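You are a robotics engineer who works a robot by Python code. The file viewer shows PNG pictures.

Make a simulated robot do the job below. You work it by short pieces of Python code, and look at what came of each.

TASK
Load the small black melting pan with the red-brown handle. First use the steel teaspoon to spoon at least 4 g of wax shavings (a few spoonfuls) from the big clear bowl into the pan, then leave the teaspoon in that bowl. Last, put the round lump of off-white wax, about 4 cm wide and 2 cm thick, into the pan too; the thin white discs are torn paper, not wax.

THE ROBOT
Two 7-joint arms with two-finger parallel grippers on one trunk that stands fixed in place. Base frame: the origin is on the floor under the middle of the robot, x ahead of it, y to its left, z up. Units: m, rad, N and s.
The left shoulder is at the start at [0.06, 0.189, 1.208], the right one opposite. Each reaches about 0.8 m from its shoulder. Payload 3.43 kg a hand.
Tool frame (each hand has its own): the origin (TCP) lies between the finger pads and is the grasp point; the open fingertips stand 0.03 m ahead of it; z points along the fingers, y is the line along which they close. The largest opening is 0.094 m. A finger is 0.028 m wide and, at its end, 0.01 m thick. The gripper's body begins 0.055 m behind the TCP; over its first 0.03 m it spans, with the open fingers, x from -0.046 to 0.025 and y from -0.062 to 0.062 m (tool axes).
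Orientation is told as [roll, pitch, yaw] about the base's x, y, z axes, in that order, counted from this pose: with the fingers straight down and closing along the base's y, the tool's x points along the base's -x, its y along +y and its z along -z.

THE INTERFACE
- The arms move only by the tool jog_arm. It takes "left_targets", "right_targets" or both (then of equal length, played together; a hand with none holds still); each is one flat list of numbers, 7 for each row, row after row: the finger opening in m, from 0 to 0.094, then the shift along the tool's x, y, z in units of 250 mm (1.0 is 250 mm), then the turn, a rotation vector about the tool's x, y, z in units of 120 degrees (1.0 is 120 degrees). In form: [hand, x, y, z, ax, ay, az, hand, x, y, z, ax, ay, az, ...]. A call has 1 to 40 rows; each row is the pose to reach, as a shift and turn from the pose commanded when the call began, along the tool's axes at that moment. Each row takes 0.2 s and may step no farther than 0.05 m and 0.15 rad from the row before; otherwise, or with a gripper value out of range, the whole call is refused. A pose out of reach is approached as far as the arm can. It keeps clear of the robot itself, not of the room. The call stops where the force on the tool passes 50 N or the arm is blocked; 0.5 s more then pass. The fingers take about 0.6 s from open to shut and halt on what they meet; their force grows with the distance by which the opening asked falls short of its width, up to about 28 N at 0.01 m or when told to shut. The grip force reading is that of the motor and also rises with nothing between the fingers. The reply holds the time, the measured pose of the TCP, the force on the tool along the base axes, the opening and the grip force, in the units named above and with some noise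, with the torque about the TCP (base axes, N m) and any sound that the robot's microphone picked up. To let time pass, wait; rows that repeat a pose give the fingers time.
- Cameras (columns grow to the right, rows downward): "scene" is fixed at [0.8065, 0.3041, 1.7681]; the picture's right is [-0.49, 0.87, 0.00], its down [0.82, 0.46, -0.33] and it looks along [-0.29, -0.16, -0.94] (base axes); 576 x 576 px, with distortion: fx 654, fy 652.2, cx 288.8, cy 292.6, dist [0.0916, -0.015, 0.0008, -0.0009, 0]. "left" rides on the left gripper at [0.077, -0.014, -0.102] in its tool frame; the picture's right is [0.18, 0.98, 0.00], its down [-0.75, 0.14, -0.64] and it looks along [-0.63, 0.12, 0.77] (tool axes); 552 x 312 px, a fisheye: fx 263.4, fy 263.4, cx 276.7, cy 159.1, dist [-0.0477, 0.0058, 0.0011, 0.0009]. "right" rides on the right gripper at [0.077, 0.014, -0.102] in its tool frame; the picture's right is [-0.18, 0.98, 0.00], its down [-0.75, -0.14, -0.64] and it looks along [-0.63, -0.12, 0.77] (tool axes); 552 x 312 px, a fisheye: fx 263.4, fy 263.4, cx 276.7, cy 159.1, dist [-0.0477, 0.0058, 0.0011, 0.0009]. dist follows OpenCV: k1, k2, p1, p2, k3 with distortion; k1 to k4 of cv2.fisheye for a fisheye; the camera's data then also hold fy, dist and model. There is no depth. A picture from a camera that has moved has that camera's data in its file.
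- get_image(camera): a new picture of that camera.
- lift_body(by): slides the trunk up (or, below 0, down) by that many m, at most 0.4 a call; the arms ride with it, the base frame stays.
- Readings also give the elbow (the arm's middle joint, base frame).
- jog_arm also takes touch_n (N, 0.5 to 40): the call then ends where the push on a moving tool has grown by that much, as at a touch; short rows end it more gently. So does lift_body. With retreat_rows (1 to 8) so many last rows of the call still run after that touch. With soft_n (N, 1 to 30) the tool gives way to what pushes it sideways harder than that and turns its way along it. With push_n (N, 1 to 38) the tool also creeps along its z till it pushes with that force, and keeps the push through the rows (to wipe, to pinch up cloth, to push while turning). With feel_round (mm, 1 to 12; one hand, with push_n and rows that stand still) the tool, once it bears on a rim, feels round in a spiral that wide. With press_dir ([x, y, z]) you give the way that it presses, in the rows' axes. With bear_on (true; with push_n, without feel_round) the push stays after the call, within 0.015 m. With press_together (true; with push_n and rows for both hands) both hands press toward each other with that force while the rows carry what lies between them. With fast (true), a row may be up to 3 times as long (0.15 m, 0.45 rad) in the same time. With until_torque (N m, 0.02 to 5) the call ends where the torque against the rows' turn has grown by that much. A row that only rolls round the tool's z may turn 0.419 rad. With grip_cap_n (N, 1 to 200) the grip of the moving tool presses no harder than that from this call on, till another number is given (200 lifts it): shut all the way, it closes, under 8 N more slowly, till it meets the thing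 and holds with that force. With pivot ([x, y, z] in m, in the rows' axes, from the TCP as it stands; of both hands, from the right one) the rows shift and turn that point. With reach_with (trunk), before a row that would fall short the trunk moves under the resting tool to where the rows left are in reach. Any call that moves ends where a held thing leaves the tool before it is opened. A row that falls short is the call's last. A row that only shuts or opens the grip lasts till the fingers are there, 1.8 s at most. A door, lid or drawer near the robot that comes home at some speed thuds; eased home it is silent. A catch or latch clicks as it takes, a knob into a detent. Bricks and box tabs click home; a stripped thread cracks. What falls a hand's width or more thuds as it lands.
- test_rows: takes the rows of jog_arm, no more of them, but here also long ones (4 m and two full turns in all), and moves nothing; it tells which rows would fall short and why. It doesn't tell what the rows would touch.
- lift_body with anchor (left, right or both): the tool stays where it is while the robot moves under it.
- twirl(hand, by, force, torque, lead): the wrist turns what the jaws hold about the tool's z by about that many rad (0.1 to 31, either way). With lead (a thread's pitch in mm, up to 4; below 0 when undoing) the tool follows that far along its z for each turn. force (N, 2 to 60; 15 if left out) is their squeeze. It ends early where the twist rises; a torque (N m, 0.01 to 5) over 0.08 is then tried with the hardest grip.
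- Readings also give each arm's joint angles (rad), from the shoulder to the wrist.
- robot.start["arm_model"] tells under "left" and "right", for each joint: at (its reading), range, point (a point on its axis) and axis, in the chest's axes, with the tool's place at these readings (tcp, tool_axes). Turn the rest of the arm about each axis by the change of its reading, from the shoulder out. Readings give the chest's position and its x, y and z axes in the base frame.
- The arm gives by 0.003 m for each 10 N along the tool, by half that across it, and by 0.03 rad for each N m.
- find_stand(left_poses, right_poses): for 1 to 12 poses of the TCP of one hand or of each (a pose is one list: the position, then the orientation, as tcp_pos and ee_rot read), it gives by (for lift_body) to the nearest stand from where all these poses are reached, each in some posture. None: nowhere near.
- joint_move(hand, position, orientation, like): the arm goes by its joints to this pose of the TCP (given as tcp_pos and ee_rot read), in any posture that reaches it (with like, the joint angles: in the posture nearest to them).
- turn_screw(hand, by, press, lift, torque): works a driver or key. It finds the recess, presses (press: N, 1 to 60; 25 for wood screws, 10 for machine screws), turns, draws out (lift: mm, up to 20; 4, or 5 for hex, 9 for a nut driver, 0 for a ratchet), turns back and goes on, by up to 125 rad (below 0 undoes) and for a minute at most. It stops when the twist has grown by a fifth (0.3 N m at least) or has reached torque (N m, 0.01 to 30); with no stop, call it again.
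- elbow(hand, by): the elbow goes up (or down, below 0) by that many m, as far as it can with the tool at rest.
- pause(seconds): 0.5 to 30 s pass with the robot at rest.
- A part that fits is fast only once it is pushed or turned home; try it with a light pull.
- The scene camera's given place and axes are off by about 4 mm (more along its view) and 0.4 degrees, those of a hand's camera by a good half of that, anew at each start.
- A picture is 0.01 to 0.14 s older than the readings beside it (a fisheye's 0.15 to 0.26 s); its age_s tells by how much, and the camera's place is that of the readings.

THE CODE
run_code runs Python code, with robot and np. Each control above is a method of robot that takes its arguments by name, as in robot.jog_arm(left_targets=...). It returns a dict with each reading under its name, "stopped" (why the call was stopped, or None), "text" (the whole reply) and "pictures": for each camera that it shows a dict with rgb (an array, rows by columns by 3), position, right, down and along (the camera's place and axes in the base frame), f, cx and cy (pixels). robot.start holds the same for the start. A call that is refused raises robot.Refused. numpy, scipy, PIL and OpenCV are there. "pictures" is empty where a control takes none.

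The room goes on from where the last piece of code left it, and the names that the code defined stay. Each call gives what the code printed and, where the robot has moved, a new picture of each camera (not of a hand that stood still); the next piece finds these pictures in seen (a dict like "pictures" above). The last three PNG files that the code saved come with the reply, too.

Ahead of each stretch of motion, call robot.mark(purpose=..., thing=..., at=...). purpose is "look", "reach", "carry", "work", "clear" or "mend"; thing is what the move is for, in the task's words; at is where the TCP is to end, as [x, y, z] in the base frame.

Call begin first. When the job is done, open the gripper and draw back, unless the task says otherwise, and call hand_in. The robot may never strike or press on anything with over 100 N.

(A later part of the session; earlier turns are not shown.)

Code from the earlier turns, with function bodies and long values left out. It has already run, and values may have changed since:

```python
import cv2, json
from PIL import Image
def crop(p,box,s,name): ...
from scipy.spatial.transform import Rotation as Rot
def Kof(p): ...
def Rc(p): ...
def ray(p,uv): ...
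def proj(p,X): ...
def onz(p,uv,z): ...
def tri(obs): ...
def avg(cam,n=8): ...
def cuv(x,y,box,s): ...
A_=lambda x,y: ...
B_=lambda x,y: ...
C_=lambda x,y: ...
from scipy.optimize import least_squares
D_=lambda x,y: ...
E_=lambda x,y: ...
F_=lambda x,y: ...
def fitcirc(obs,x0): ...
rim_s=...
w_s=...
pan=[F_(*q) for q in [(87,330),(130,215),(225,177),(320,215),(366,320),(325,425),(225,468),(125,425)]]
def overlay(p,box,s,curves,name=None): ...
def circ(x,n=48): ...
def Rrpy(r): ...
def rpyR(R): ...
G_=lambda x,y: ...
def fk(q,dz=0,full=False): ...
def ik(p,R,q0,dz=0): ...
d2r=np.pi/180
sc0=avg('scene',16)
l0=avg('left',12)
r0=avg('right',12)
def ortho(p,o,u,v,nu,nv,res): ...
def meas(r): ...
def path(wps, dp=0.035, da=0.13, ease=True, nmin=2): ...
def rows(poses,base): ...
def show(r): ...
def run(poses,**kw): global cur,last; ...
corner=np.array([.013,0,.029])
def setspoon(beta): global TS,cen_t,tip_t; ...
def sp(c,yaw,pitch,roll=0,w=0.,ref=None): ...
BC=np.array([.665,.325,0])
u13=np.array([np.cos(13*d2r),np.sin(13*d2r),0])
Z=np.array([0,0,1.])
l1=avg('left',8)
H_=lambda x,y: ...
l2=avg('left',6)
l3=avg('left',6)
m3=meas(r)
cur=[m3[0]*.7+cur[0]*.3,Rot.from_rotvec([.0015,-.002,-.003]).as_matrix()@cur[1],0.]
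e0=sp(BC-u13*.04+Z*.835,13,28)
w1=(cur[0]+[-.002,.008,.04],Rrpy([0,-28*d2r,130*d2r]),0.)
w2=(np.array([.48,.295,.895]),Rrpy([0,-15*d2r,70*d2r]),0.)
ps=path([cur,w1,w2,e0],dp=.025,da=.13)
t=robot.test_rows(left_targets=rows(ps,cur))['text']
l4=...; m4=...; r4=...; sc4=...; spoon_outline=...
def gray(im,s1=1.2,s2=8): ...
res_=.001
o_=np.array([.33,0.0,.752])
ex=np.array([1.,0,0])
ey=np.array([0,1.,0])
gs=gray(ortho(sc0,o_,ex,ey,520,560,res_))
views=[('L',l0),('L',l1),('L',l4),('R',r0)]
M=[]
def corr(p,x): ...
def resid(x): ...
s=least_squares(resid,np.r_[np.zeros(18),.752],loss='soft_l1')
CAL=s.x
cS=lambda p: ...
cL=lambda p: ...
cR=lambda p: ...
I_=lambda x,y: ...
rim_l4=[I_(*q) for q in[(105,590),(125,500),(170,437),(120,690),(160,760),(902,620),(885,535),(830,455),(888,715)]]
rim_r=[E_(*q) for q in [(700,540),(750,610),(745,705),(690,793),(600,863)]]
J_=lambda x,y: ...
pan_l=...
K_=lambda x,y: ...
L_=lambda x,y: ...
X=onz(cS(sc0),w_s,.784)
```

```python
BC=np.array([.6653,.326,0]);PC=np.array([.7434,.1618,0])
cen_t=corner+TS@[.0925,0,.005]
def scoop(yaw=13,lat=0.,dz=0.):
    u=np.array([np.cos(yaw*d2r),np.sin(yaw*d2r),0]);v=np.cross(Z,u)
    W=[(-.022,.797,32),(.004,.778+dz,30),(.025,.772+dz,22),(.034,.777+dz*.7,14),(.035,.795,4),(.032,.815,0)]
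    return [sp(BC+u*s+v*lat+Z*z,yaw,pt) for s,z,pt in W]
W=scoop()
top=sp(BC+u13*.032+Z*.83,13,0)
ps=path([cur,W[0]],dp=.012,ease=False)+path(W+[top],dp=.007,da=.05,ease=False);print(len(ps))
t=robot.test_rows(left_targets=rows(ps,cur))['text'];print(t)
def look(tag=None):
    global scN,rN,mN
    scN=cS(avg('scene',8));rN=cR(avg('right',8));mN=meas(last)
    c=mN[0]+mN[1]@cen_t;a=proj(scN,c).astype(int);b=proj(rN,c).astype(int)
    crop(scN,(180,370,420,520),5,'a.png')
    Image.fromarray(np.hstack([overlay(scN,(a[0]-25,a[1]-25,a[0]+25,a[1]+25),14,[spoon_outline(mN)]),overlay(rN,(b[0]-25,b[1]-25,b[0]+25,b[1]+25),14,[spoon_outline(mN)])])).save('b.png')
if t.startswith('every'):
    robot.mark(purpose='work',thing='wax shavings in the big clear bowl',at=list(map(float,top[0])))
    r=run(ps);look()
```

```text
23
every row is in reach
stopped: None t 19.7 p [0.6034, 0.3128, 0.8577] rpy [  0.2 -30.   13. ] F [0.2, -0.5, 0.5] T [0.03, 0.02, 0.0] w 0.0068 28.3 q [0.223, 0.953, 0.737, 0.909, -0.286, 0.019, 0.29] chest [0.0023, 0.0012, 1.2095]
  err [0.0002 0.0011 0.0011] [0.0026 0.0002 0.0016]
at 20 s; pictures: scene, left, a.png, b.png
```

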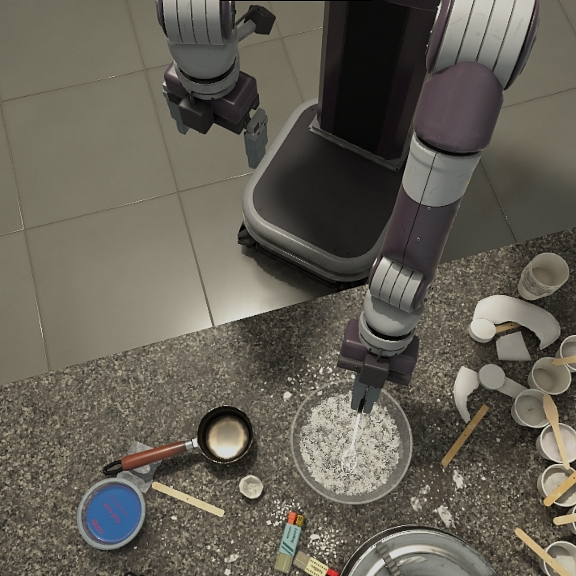

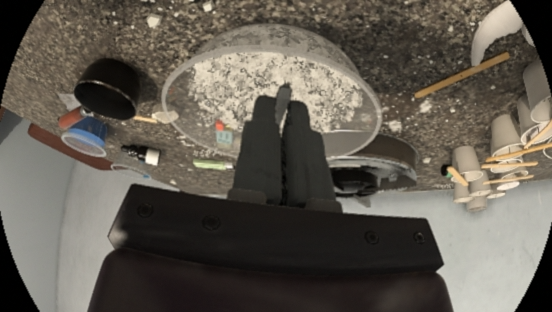

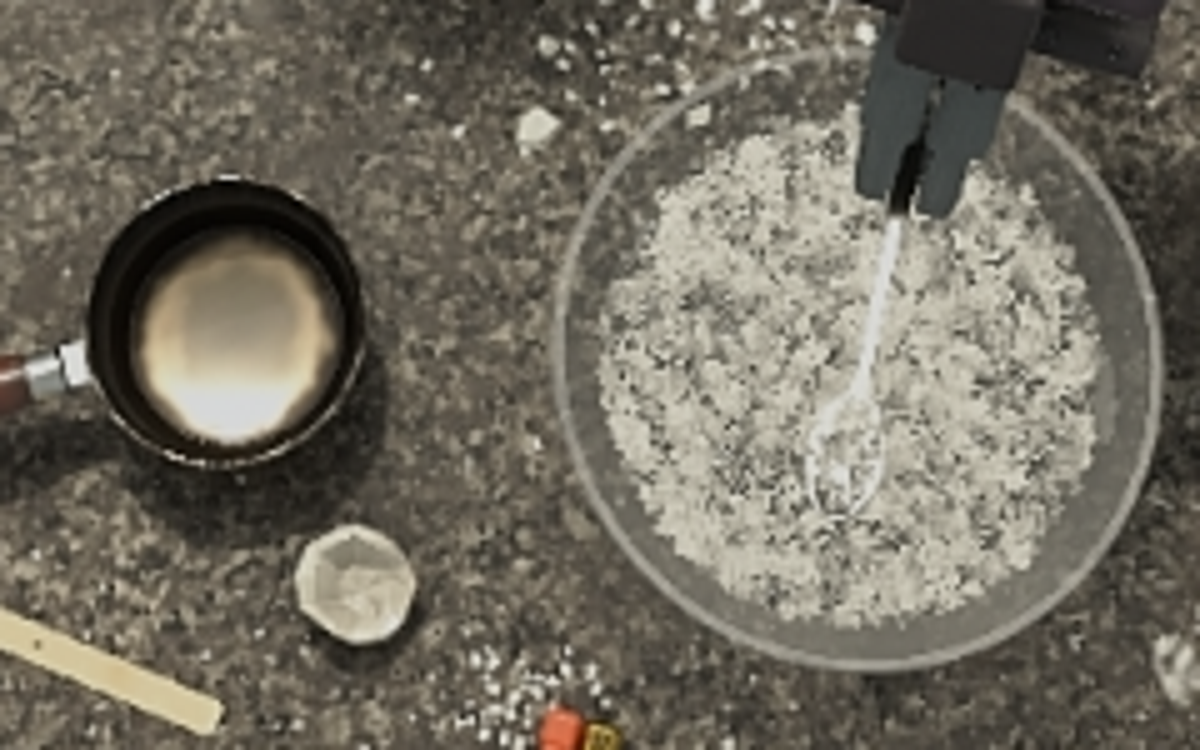

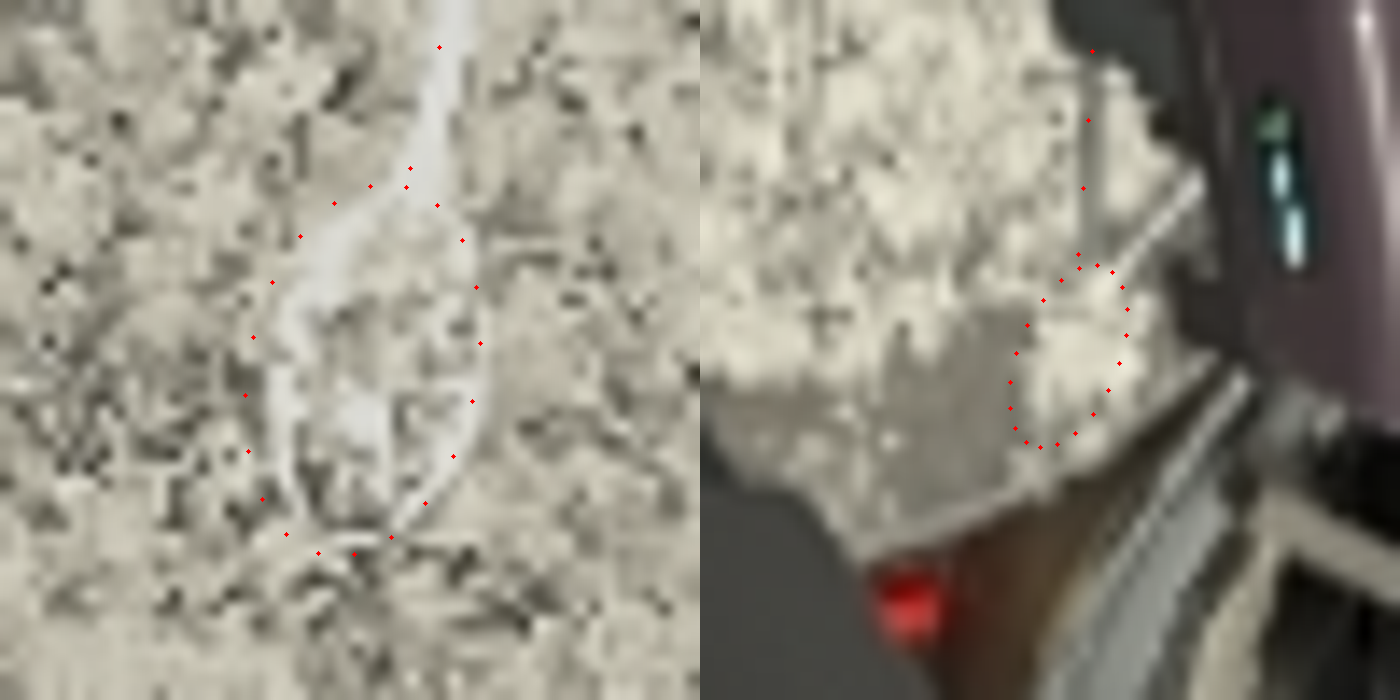

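```python
l5=avg('left',12);sc5=scN
def up(p,box,s,gain=1): 
    im=Image.fromarray(np.clip(p['rgb']*float(gain),0,255).astype(np.uint8)).crop(box);return np.array(im.resize((int(im.width*s),int(im.height*s)),Image.BICUBIC))
Image.fromarray(np.hstack([up(p,(268,78,298,128),14,g) for p,g in((l2,1.8),(l3,2.2),(l4,1.6),(l5,2))])).save('a.png')
overlay(cL(l5),(50,10,400,190),4,[circ([.6653,.326,.8107,.085]),circ([.7434,.1618,.7885,.0414]),circ([.7884,.2299,.768,.018],16),circ([.7884,.2299,.751,.018],16)],'b.png')
def pour(yaw=20):
    return [sp(PC+[.003,.02,.826],17,0),sp(PC+[.004,.002,.815],18,6,-6),sp(PC+[.002,-.004,.806],20,20,-35),sp(PC+[0,-.006,.803],24,30,-72)]
Wp=pour()
q=np.array(last['left_joint angles'])
for w in Wp:
    q,e,a=ik(w[0],w[1],np.r_[q[:4],1.2,.3,-1]);print(q,round(e,4),round(a,3))
ps=path([cur]+Wp,dp=.018,da=.12);print(len(ps))
print(robot.test_rows(left_targets=rows(ps,cur))['text'])
```

```text
[-0.1296  1.3213  0.1496  1.0452  2.158  -0.251  -1.7982] 0.0 0.0
[-0.1142  1.4348 -0.0496  1.0717  2.8164 -0.276  -2.3851] 0.0 0.0
[ 0.0666  1.5138 -0.1154  1.0196  0.964   0.5279 -0.2574] 0.0 0.0
[ 0.1814  1.5978 -0.0438  1.0553  1.8036  0.8487 -0.6239] 0.0 0.0
23
every row is in reach
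at 20 s; pictures: scene, a.png, b.png
```

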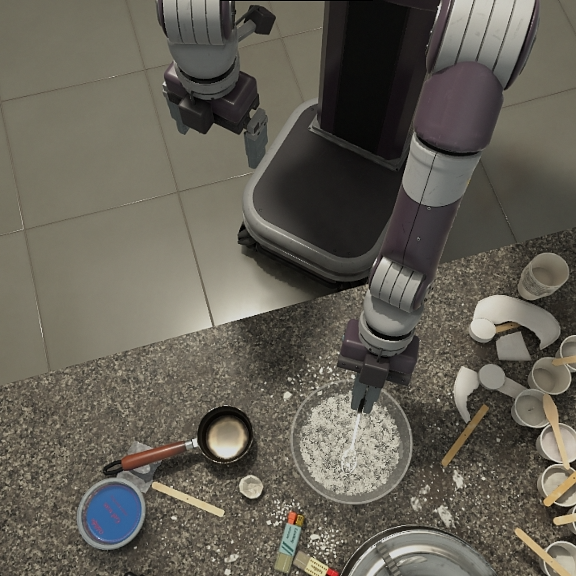

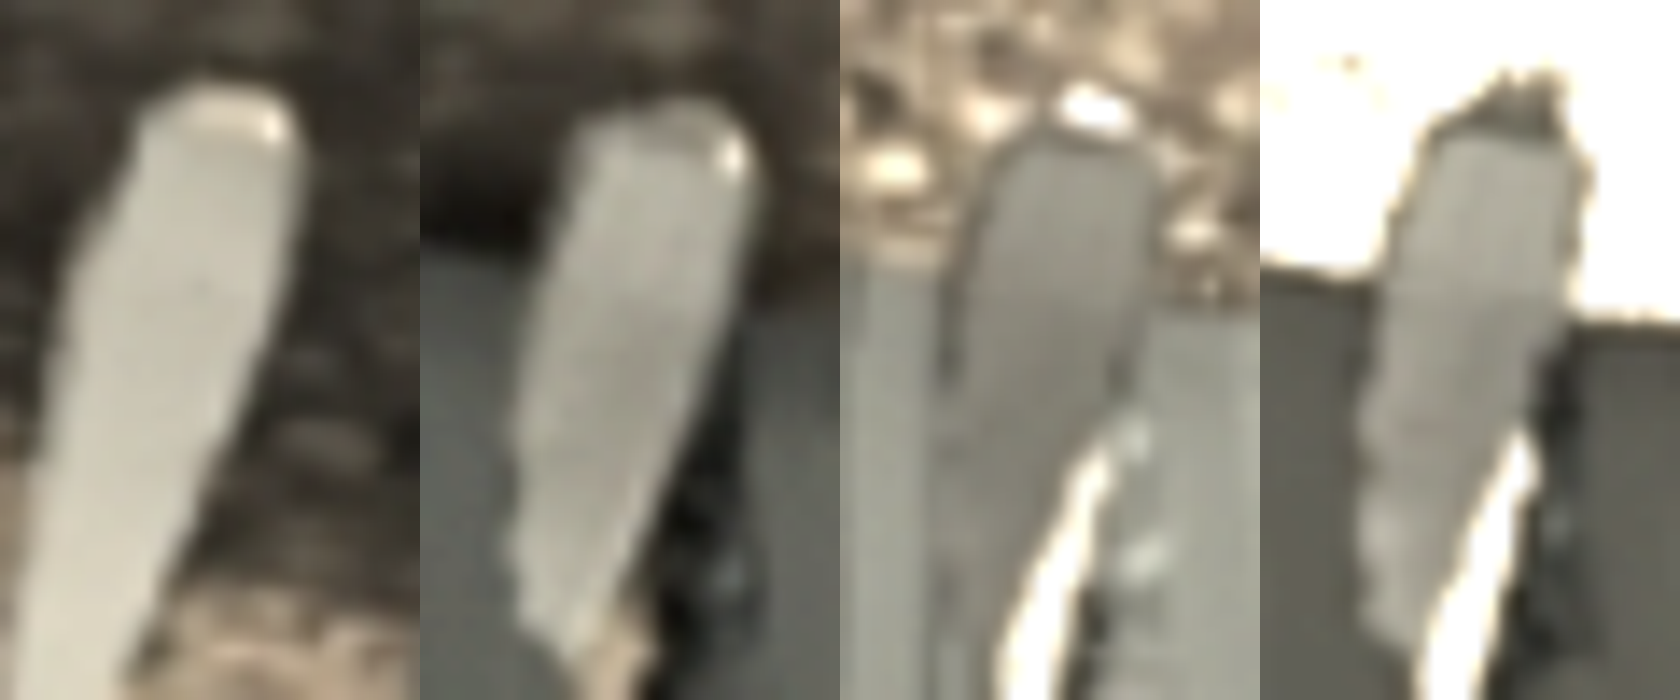

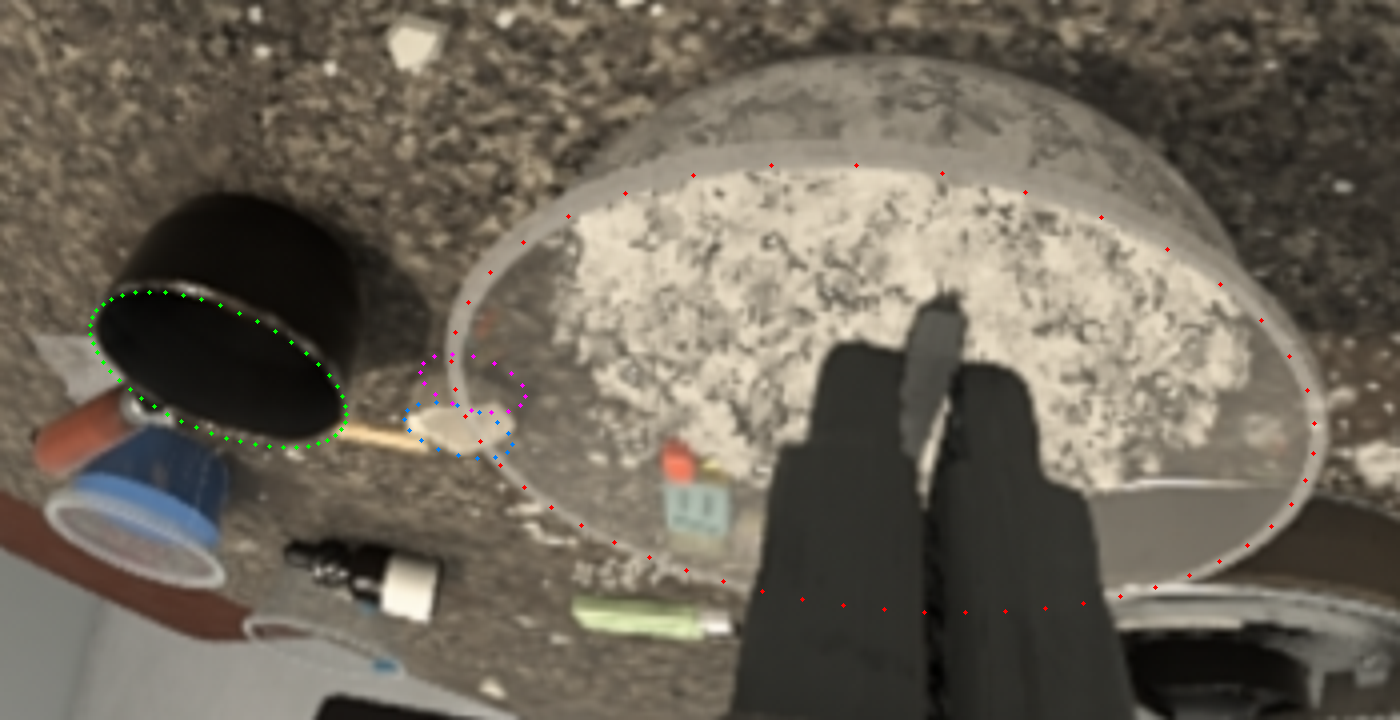

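```python
def boxpts(x,y,z,n=7):
    g=np.array(np.meshgrid(np.linspace(*x,n),np.linspace(*y,n),np.linspace(*z,n))).reshape(3,-1).T;return g
def handpts(w):
    h=w/2
    return np.r_[boxpts((-.025,.025),(-.062,.062),(-.12,-.055),11),boxpts((-.046,-.02),(-.017,.017),(-.11,-.055)),boxpts((.065,.115),(-.036,.006),(-.145,-.09)),boxpts((-.04,.04),(-.04,.04),(-.24,-.12)),
      boxpts((-.014,.014),(h,h+.011),(0,.03)),boxpts((-.014,.014),(-h-.011,-h),(0,.03)),boxpts((-.014,.014),(h,h+.016),(-.055,.003)),boxpts((-.014,.014),(-h-.016,-h),(-.055,.003))]
def cyl(X,c,r,zt):
    dr=np.maximum(np.hypot(X[:,0]-c[0],X[:,1]-c[1])-r,0);dz=np.maximum(X[:,2]-zt,0);return np.hypot(dr,dz).min()
def clear(p):
    X=p[0]+handpts(max(p[2],.007))@p[1].T
    return np.array([cyl(X,BC,.088,.812),cyl(X,PC,.043,.79),X[:,2].min()-.751])
def pour():
    return [sp(PC+[.002,.025,.822],3,0),sp(PC+[.003,.005,.810],4,4,-5),sp(PC+[.001,.002,.803],14,20,-35),sp(PC+[0,.003,.800],24,30,-72)]
Wp=pour()
ps=path([cur]+Wp,dp=.018,da=.11)
for p in ps:
    so=spoon_outline(p);print(p[0],clear(p),np.hypot(np.hypot(*(so[:,:2]-PC[:2]).T)-.041,so[:,2]-.789).min().round(3))
print(robot.test_rows(left_targets=rows(ps,cur))['text'])
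```

```text
[0.6063 0.3057 0.8566] [0.0116 0.1385 0.0726] 0.125
[0.6124 0.2937 0.8565] [0.0115 0.1259 0.0725] 0.111
[0.6197 0.2778 0.856 ] [0.0111 0.11   0.0721] 0.094
[0.6264 0.2616 0.8554] [0.0104 0.0948 0.0714] 0.076
[0.6325 0.2452 0.8545] [0.0095 0.0807 0.0705] 0.06
[0.638  0.2286 0.8533] [0.0083 0.0682 0.0693] 0.046
[0.6428 0.2119 0.8518] [0.0153 0.0577 0.0679] 0.037
[0.647  0.1949 0.8501] [0.0297 0.05   0.0661] 0.034
[0.6504 0.1779 0.8479] [0.0461 0.0448 0.0636] 0.03
[0.6527 0.1627 0.8432] [0.0618 0.0391 0.058 ] 0.023
[0.6546 0.1613 0.844 ] [0.0636 0.0381 0.0579] 0.022
[0.6564 0.1604 0.8463] [0.0642 0.0382 0.0597] 0.023
[0.6579 0.1598 0.8495] [0.0651 0.039  0.0626] 0.023
[0.6593 0.1594 0.8526] [0.066  0.0402 0.066 ] 0.023
[0.6602 0.1591 0.8551] [0.0639 0.0413 0.069 ] 0.023
[0.6606 0.1587 0.8562] [0.0593 0.0416 0.0709] 0.024
[0.6608 0.1582 0.8562] [0.0526 0.0414 0.0719] 0.024
[0.6609 0.1577 0.8562] [0.0458 0.0412 0.073 ] 0.024
[0.6609 0.1573 0.8561] [0.0397 0.0411 0.073 ] 0.024
[0.661  0.1569 0.856 ] [0.0352 0.0411 0.073 ] 0.024
[0.6611 0.1565 0.8558] [0.0331 0.0411 0.0731] 0.024
[0.6611 0.1562 0.8555] [0.034  0.0411 0.0732] 0.024
[0.6611 0.156  0.8552] [0.0365 0.0411 0.0734] 0.024
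[0.6611 0.1559 0.855 ] [0.0381 0.0411 0.0719] 0.024
every row is in reach
at 20 s; pictures: scene
```

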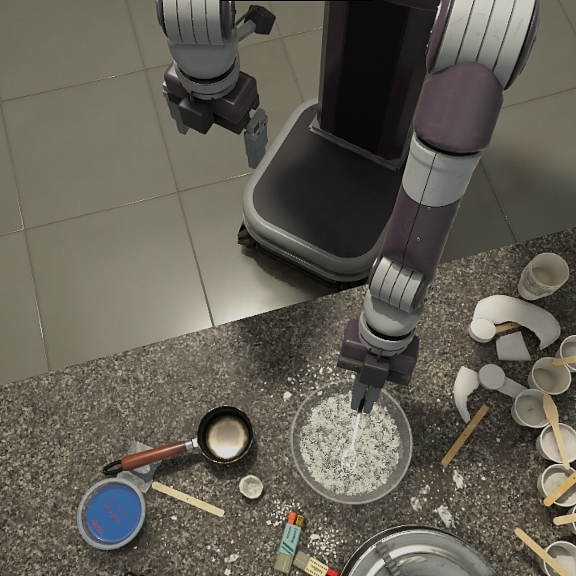

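```python
def pour():
    return [sp([.731,.245,.833],8,0),sp(PC+[.001,.018,.820],3,0),sp(PC+[.001,.0,.810],4,3,-3),sp(PC+[-.002,-.003,.802],14,20,-35),sp(PC+[-.002,-.003,.798],24,30,-72)]
Wp=pour()
ps=path([cur]+Wp[:3],dp=.018,da=.11)
robot.mark(purpose='carry',thing='wax shavings to the melting pan',at=list(map(float,ps[-1][0])))
r=run(ps);look()
```

```text
stopped: None t 22.3 p [0.6514, 0.1574, 0.8388] rpy [ -3.5 -26.9   6. ] F [0.0, -0.7, -0.4] T [-0.02, 0.0, -0.02] w 0.0066 28.2 q [-0.059, 1.185, 0.541, 0.733, -0.063, 0.208, 0.208] chest [0.0029, 0.0004, 1.2104]
  err [ 0.0011  0.0008 -0.0028] [-0.0021  0.0003  0.0038]
at 22 s; pictures: scene, left, a.png, b.png
```

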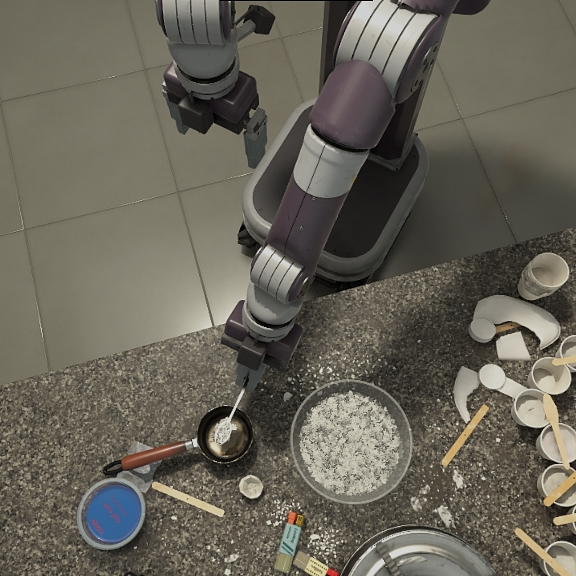

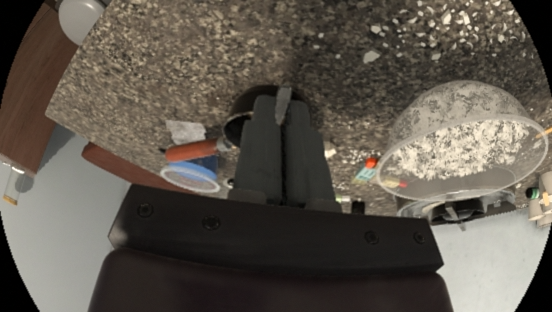

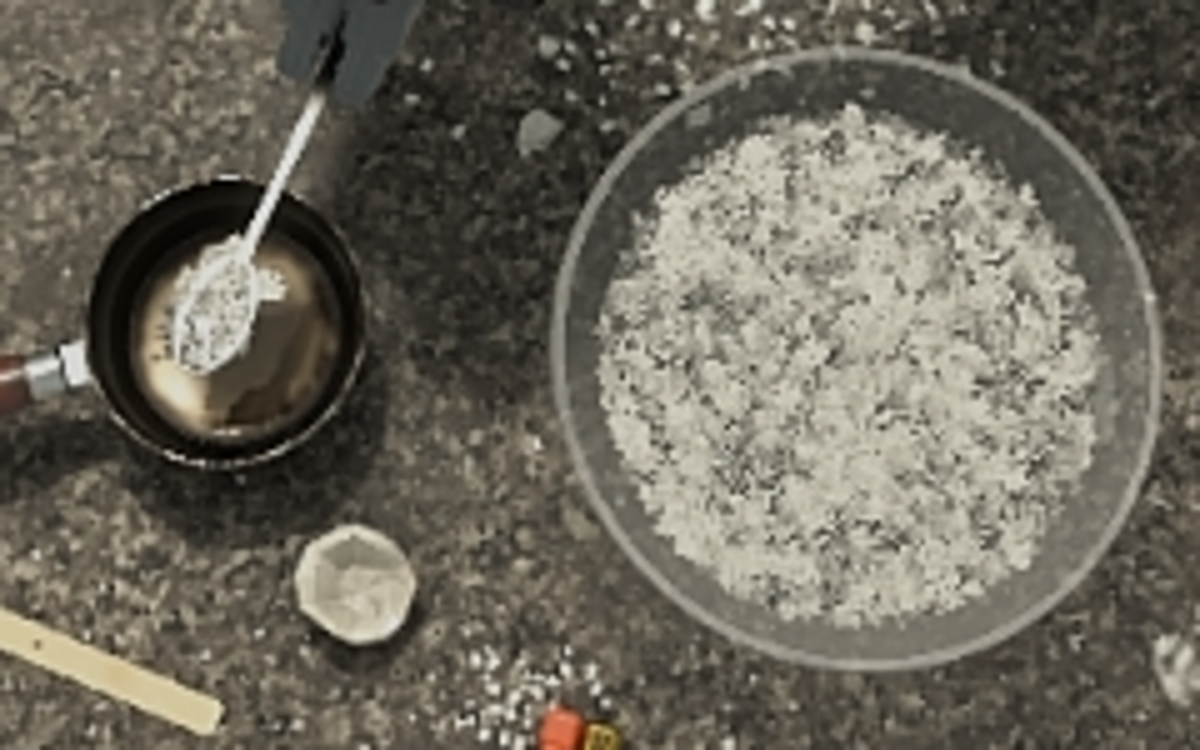

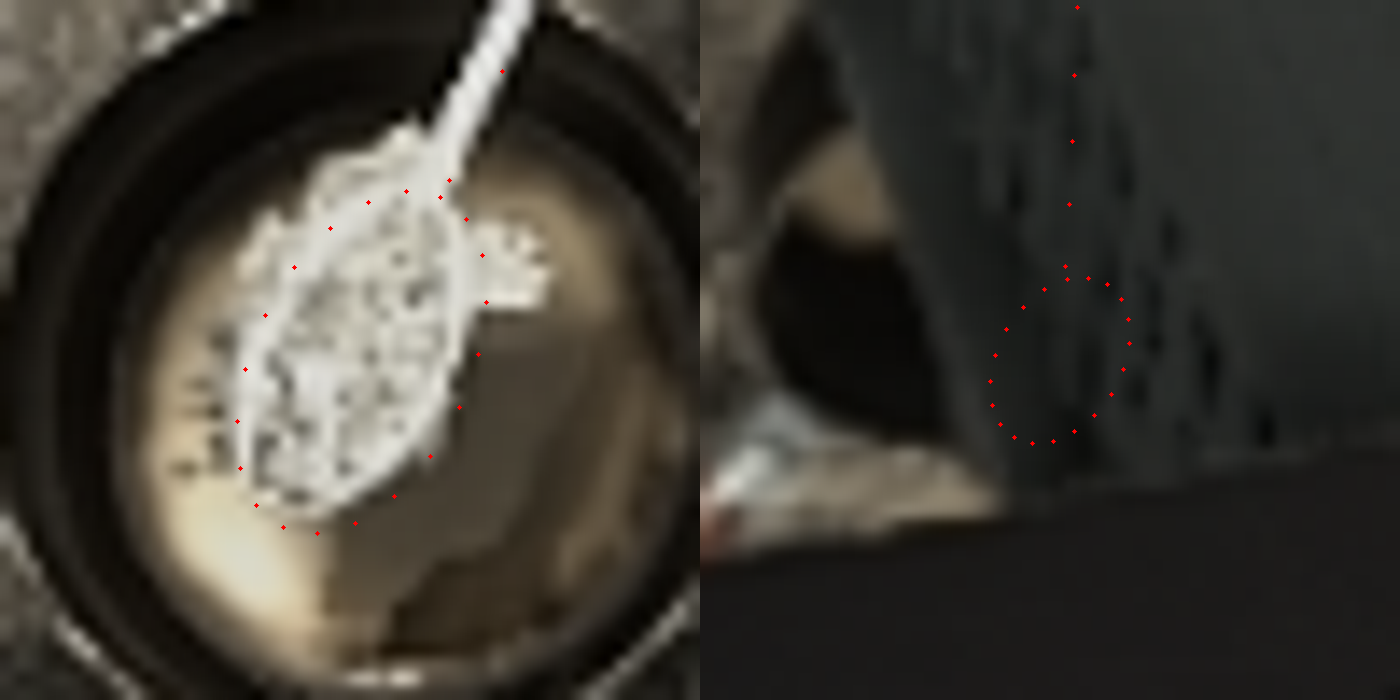

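```python
ps=path([cur]+Wp[3:],dp=.018,da=.12)
robot.mark(purpose='work',thing='wax shavings into the melting pan',at=list(map(float,ps[-1][0])))
r=run(ps);look();l6=avg('left',8);crop(l6,(180,40,400,200),5,'c.png')
```

```text
stopped: stopped in row 9 (left hand): the held thing left the tool; the commanded pose is now the measured one t 24.6 p [0.6589, 0.1529, 0.8536] rpy [-41.    0.   38.2] F [0.0, -0.2, -0.3] T [0.03, 0.03, -0.01] w 0.0002 21.7 q [0.133, 1.33, 0.527, 0.464, 1.049, 0.705, -0.26] chest [0.003, 0.0009, 1.2104]
at 25 s; pictures: scene, left, a.png, b.png, c.png
```

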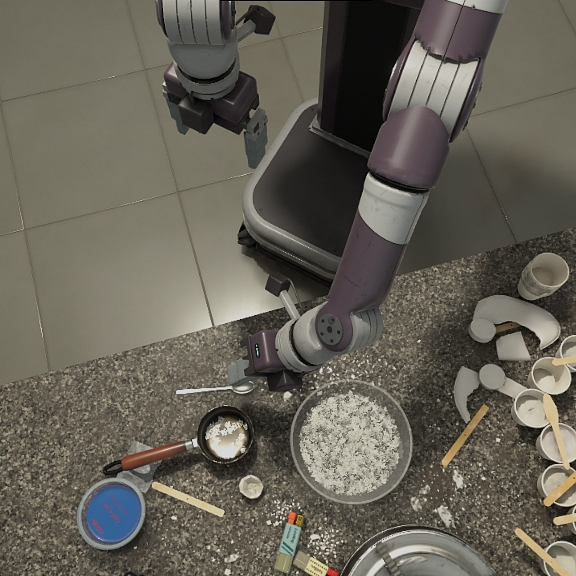

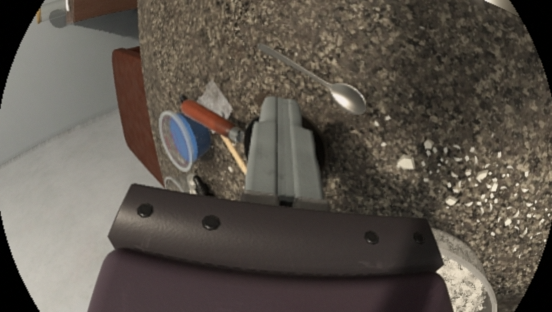

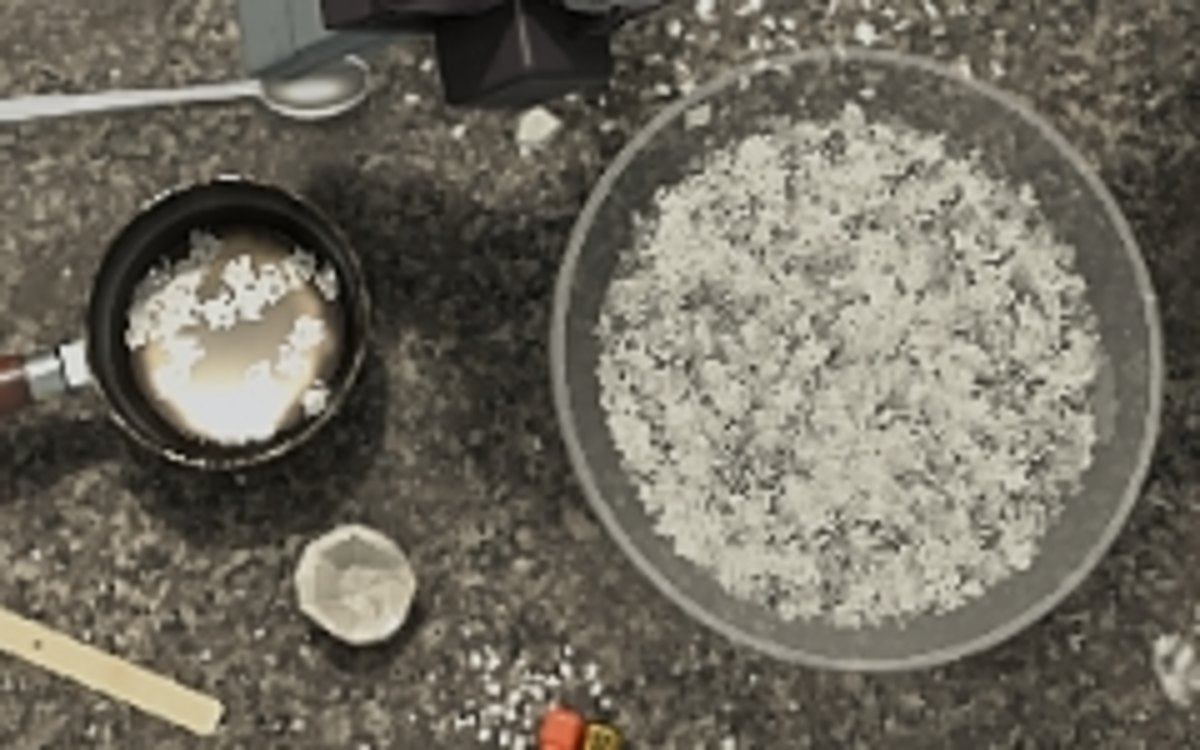

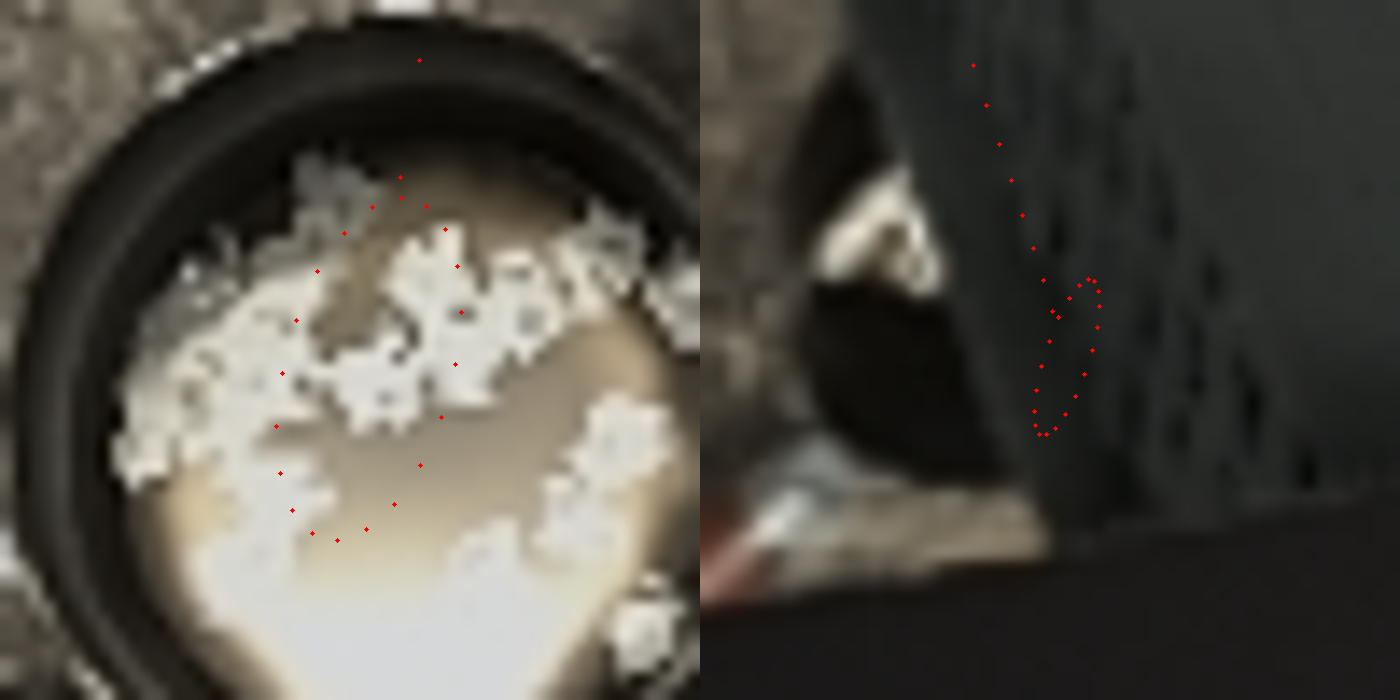

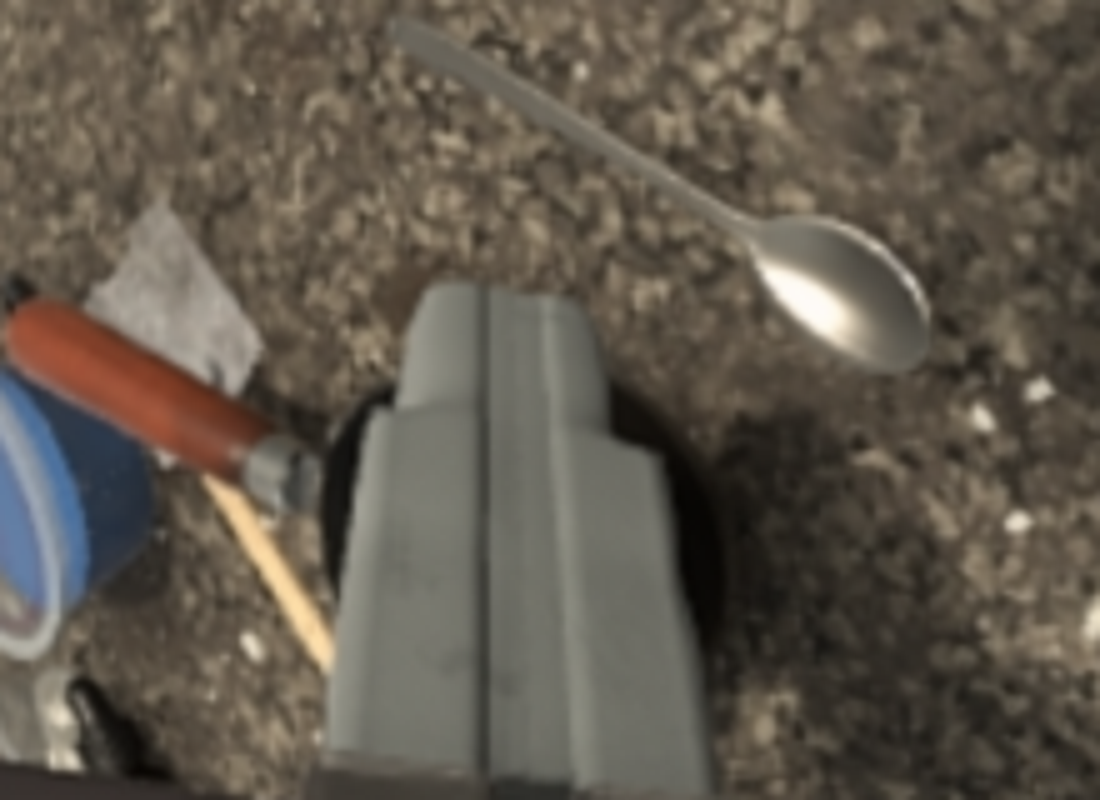

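```python
print(last['text'])
sc6=scN;l6c=cL(l6);M_=lambda x,y:cuv(x,y,(180,40),5)
crop(sc6,(165,365,275,420),11,'a.png')
for n,a,b in(('end',(176.6,391.2),(392,32)),('neck',F_(260,90),(755,237)),('tip',F_(369,80),(920,358))):
    print(n,tri([(sc6,a),(l6c,M_(*b))]))
oo=np.array([.74,.02,.751]);yy=125*d2r;uu=np.array([np.cos(yy),np.sin(yy),0]);vv=np.cross(uu,Z)
Image.fromarray(np.vstack([ortho(p,oo-vv*.03,uu,vv,1000,350,.0002) for p in(sc6,l6c,rN)])).save('b.png')
eu=np.array([-.7071,.7071,0]);ev=np.array([.7071,.7071,0])
Image.fromarray(np.vstack([ortho(p,np.array([.48,.18,.751])-ev*.04,eu,ev,1000,300,.00025) for p in(sc6,cL(l1),cL(l0),cR(r0))])).save('c.png')
```

```text
time_s: 24.6
left_tcp_pos: [0.6589, 0.1529, 0.8536]
left_ee_rot: [-0.715, 0.0, 0.667]
left_force: [0.0, -0.2, -0.3]
left_ft_torque: [0.03, 0.03, -0.01]
left_grip_width: 0.0002
left_grip_force: 21.7
left_joint angles: [0.133, 1.33, 0.527, 0.464, 1.049, 0.705, -0.26]
left_elbow: [0.3537, 0.2281, 1.1716]
right_tcp_pos: [0.4392, 0.0035, 1.0467]
right_ee_rot: [-0.003, 0.003, 0.003]
right_force: [-0.2, 1.0, 0.2]
right_ft_torque: [0.01, 0.01, 0.03]
right_grip_width: 0.094
right_grip_force: 0.2
right_joint angles: [-0.469, 0.384, 0.557, 1.431, -0.002, 0.77, 0.471]
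right_elbow: [0.247, -0.0933, 1.4216]
left joints allow a turn about the tool's z of: [2.967, -3.316]
trunk travel left (down, up): [-0.783, 0.207]
chest position: [0.003, 0.0009, 1.2104]
chest axes: [[1.0, 0.0, -0.0023], [0.0, 1.0, -0.0008], [0.0023, 0.0008, 1.0]]
stopped in row 9 (left hand): the held thing left the tool; the commanded pose is now the measured one
end (array([0.7217, 0.0589, 0.7549]), [array([-0.2, -0.2]), array([0.2, 0.3])])
neck (array([0.6762, 0.1298, 0.752 ]), [array([-0.2, -0.1]), array([0.2, 0.3])])
tip (array([0.6576, 0.1588, 0.7551]), [array([0.1, 0. ]), array([-0.2, -0.2])])
at 25 s; pictures: a.png, b.png, c.png
```

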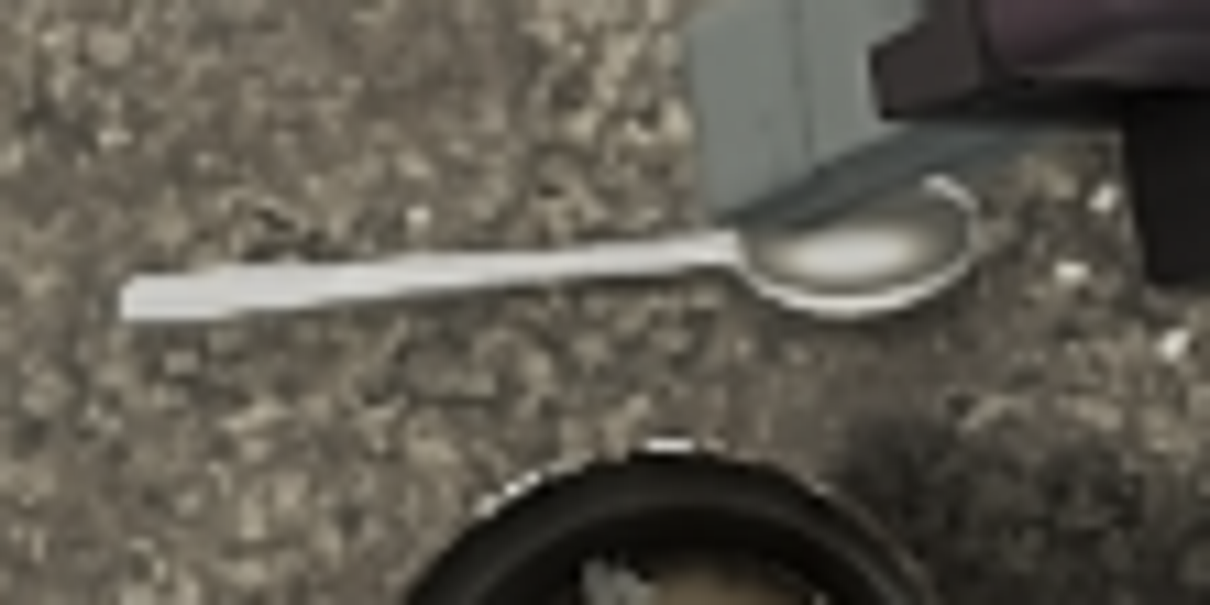

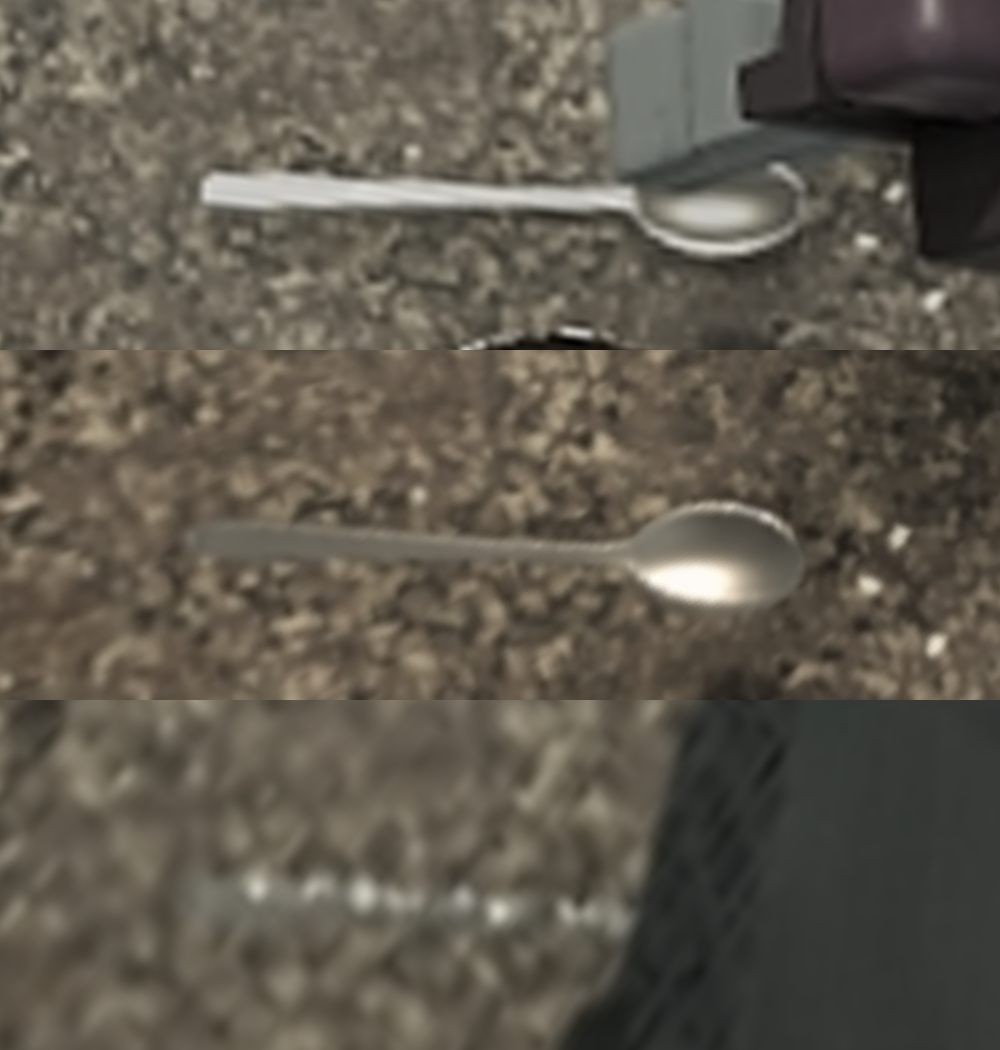

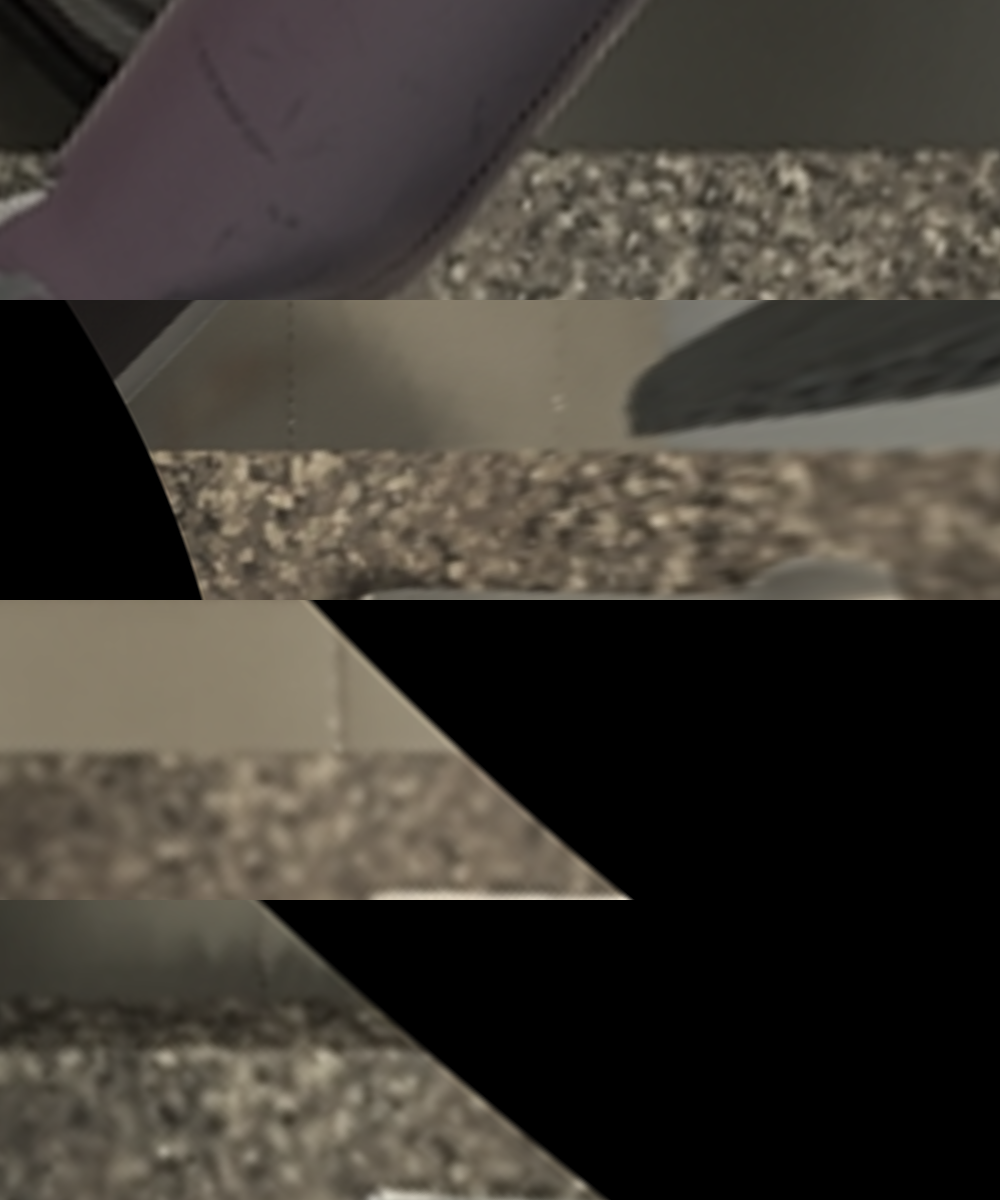

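```python
print('first place',[tri([(cS(sc0),D_(*a)),(cL(l1),H_(*b))])[0] for a,b in(((122,468),(550,137)),((735,290),(499,333)),((987,228),(487,389)))])
E2=np.array([.7220,.0582,.751]);ys=122.6*d2r;s2=np.array([np.cos(ys),np.sin(ys),0])
corner2=np.array([-.013,0,.029])
for dz in(-.1,-.14):
  for b in(20,25,30):
    R=Rrpy([0,b*d2r,ys]);p=E2+s2*.062-R@corner2
    q,e,a=ik(p,R,np.array([0,1.3,.4,.5,.6,.7,1.8]),dz);print('pick',dz,b,q,round(e,4),round(a,3),clear((p,R,.022)))
    for ex_,yw in((.40,50),(.37,50),(.40,62),(.37,62)):
        u=np.array([np.cos(yw*d2r),np.sin(yw*d2r),0]);R2=Rrpy([0,b*d2r,yw*d2r]);p2=np.array([ex_,.6565-ex_,.751])+u*.024-R2@corner2
        q,e,a=ik(p2,R2,np.array([.3,1.,.5,1.1,0,.7,.7]),dz);print('    put',ex_,yw,q,round(e,4),round(a,3))
for ex_,yw in((.40,50),(.37,50),(.37,62)):
    u=np.array([np.cos(yw*d2r),np.sin(yw*d2r),0]);R2=Rrpy([0,-38*d2r,yw*d2r]);p2=np.array([ex_,.6565-ex_,.742])-u*.024-R2@corner
    print('regrip',ik(p2,R2,np.array([0,.6,.8,1.6,.7,-.7,.2]),-.1))
```

```text
first place [array([0.441 , 0.2703, 0.7513]), array([0.3792, 0.3316, 0.7543]), array([0.3547, 0.3567, 0.7569])]
pick -0.1 20 [-0.0377  1.7391 -0.2137  0.469   0.3503  0.9299  2.0038] 0.0074 0.042 [ 0.0672  0.0038 -0.0013]
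    put 0.4 50 [0.3329 0.8188 0.6029 1.2873 0.2601 0.7523 0.3208] 0.0 0.0
    put 0.37 50 [0.4269 0.7739 0.6357 1.3501 0.2275 0.7122 0.2485] 0.0 0.0
    put 0.4 62 [0.3701 0.7807 0.6413 1.3171 0.353  0.7026 0.4072] 0.0 0.0
    put 0.37 62 [0.4682 0.7407 0.6716 1.3717 0.3218 0.6723 0.3297] 0.0 0.0
pick -0.1 25 [-0.0094  1.7567 -0.2116  0.4516  0.4529  0.9299  1.9178] 0.0029 0.016 [ 0.0595  0.0039 -0.0013]
    put 0.4 50 [0.3554 0.8919 0.5554 1.2206 0.275  0.8777 0.2976] 0.0 0.0
    put 0.37 50 [0.4466 0.8469 0.588  1.2832 0.2369 0.8392 0.2303] 0.0 0.0
    put 0.4 62 [0.3997 0.8469 0.5996 1.2588 0.3734 0.8193 0.3734] 0.0 0.0
    put 0.37 62 [0.4951 0.8089 0.6273 1.3125 0.3351 0.7919 0.3026] 0.0 0.0
pick -0.1 30 [0.019  1.6681 0.0001 0.3397 0.564  0.9229 1.8221] 0.0 0.0 [ 0.0513  0.0038 -0.0014]
    put 0.4 50 [ 0.3756  1.2252 -0.0424  1.5202  0.3019  0.9299  0.2553] 0.0001 0.001
    put 0.37 50 [0.464  1.0108 0.3512 1.3521 0.2504 0.9299 0.207 ] 0.0 0.0
    put 0.4 62 [0.4263 0.9339 0.5227 1.2221 0.3901 0.9299 0.3466] 0.0 0.0
    put 0.37 62 [0.5192 0.883  0.5813 1.2491 0.3441 0.9119 0.284 ] 0.0 0.0
pick -0.14 20 [-0.0374  1.6095 -0.2131  0.6058  0.352   0.9299  2.0003] 0.005 0.034 [ 0.0672  0.0038 -0.0013]
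    put 0.4 50 [0.3329 0.7139 0.5813 1.3612 0.2467 0.8032 0.3396] 0.0 0.0
    put 0.37 50 [0.4269 0.6686 0.6097 1.4268 0.2144 0.7655 0.2663] 0.0 0.0
    put 0.4 62 [0.3701 0.6769 0.6136 1.3956 0.333  0.7526 0.434 ] 0.0 0.0
    put 0.37 62 [0.4682 0.6366 0.6393 1.4534 0.3018 0.7244 0.3558] 0.0 0.0
pick -0.14 25 [-0.0086  1.617  -0.2026  0.5945  0.456   0.9299  1.911 ] 0.0008 0.006 [ 0.0595  0.0039 -0.0013]
    put 0.4 50 [0.3554 0.785  0.5414 1.2929 0.2648 0.9245 0.3141] 0.0 0.0
    put 0.37 50 [0.4466 0.7397 0.5699 1.3577 0.2269 0.8885 0.2457] 0.0 0.0
    put 0.4 62 [0.3997 0.7406 0.5797 1.3353 0.3575 0.8656 0.3972] 0.0 0.0
    put 0.37 62 [0.4951 0.7023 0.6037 1.3912 0.3195 0.8406 0.3253] 0.0 0.0
pick -0.14 30 [0.0191 1.4343 0.1891 0.4    0.5703 0.91   1.8116] 0.0 0.0 [ 0.0513  0.0038 -0.0014]
    put 0.4 50 [ 0.3745  1.1863 -0.2088  1.7024  0.3005  0.9299  0.2625] 0.0022 0.023
    put 0.37 50 [ 0.464   1.1307 -0.124   1.706   0.2503  0.9299  0.2074] 0.0001 0.001
    put 0.4 62 [0.4263 0.9452 0.2555 1.4778 0.3901 0.9299 0.3467] 0.0 0.0
    put 0.37 62 [0.5192 0.837  0.432  1.4252 0.3393 0.9299 0.2921] 0.0 0.0
regrip (array([-0.2181,  0.6409,  0.8939,  1.77  ,  0.9284, -0.7504,  0.2129]), np.float64(1.7620432091207947e-06), np.float64(1.3633949569232703e-05))
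regrip (array([-0.1096,  0.586 ,  0.9939,  1.8204,  0.7663, -0.8306,  0.2923]), np.float64(1.5532913607323024e-06), np.float64(8.53325829972168e-06))
regrip (array([-0.1736,  0.648 ,  0.8842,  1.7939,  1.0545, -0.7382,  0.2622]), np.float64(2.1463587665869524e-06), np.float64(1.7819750085763717e-05))
at 25 s; pictures: none, as the robot has not moved
```

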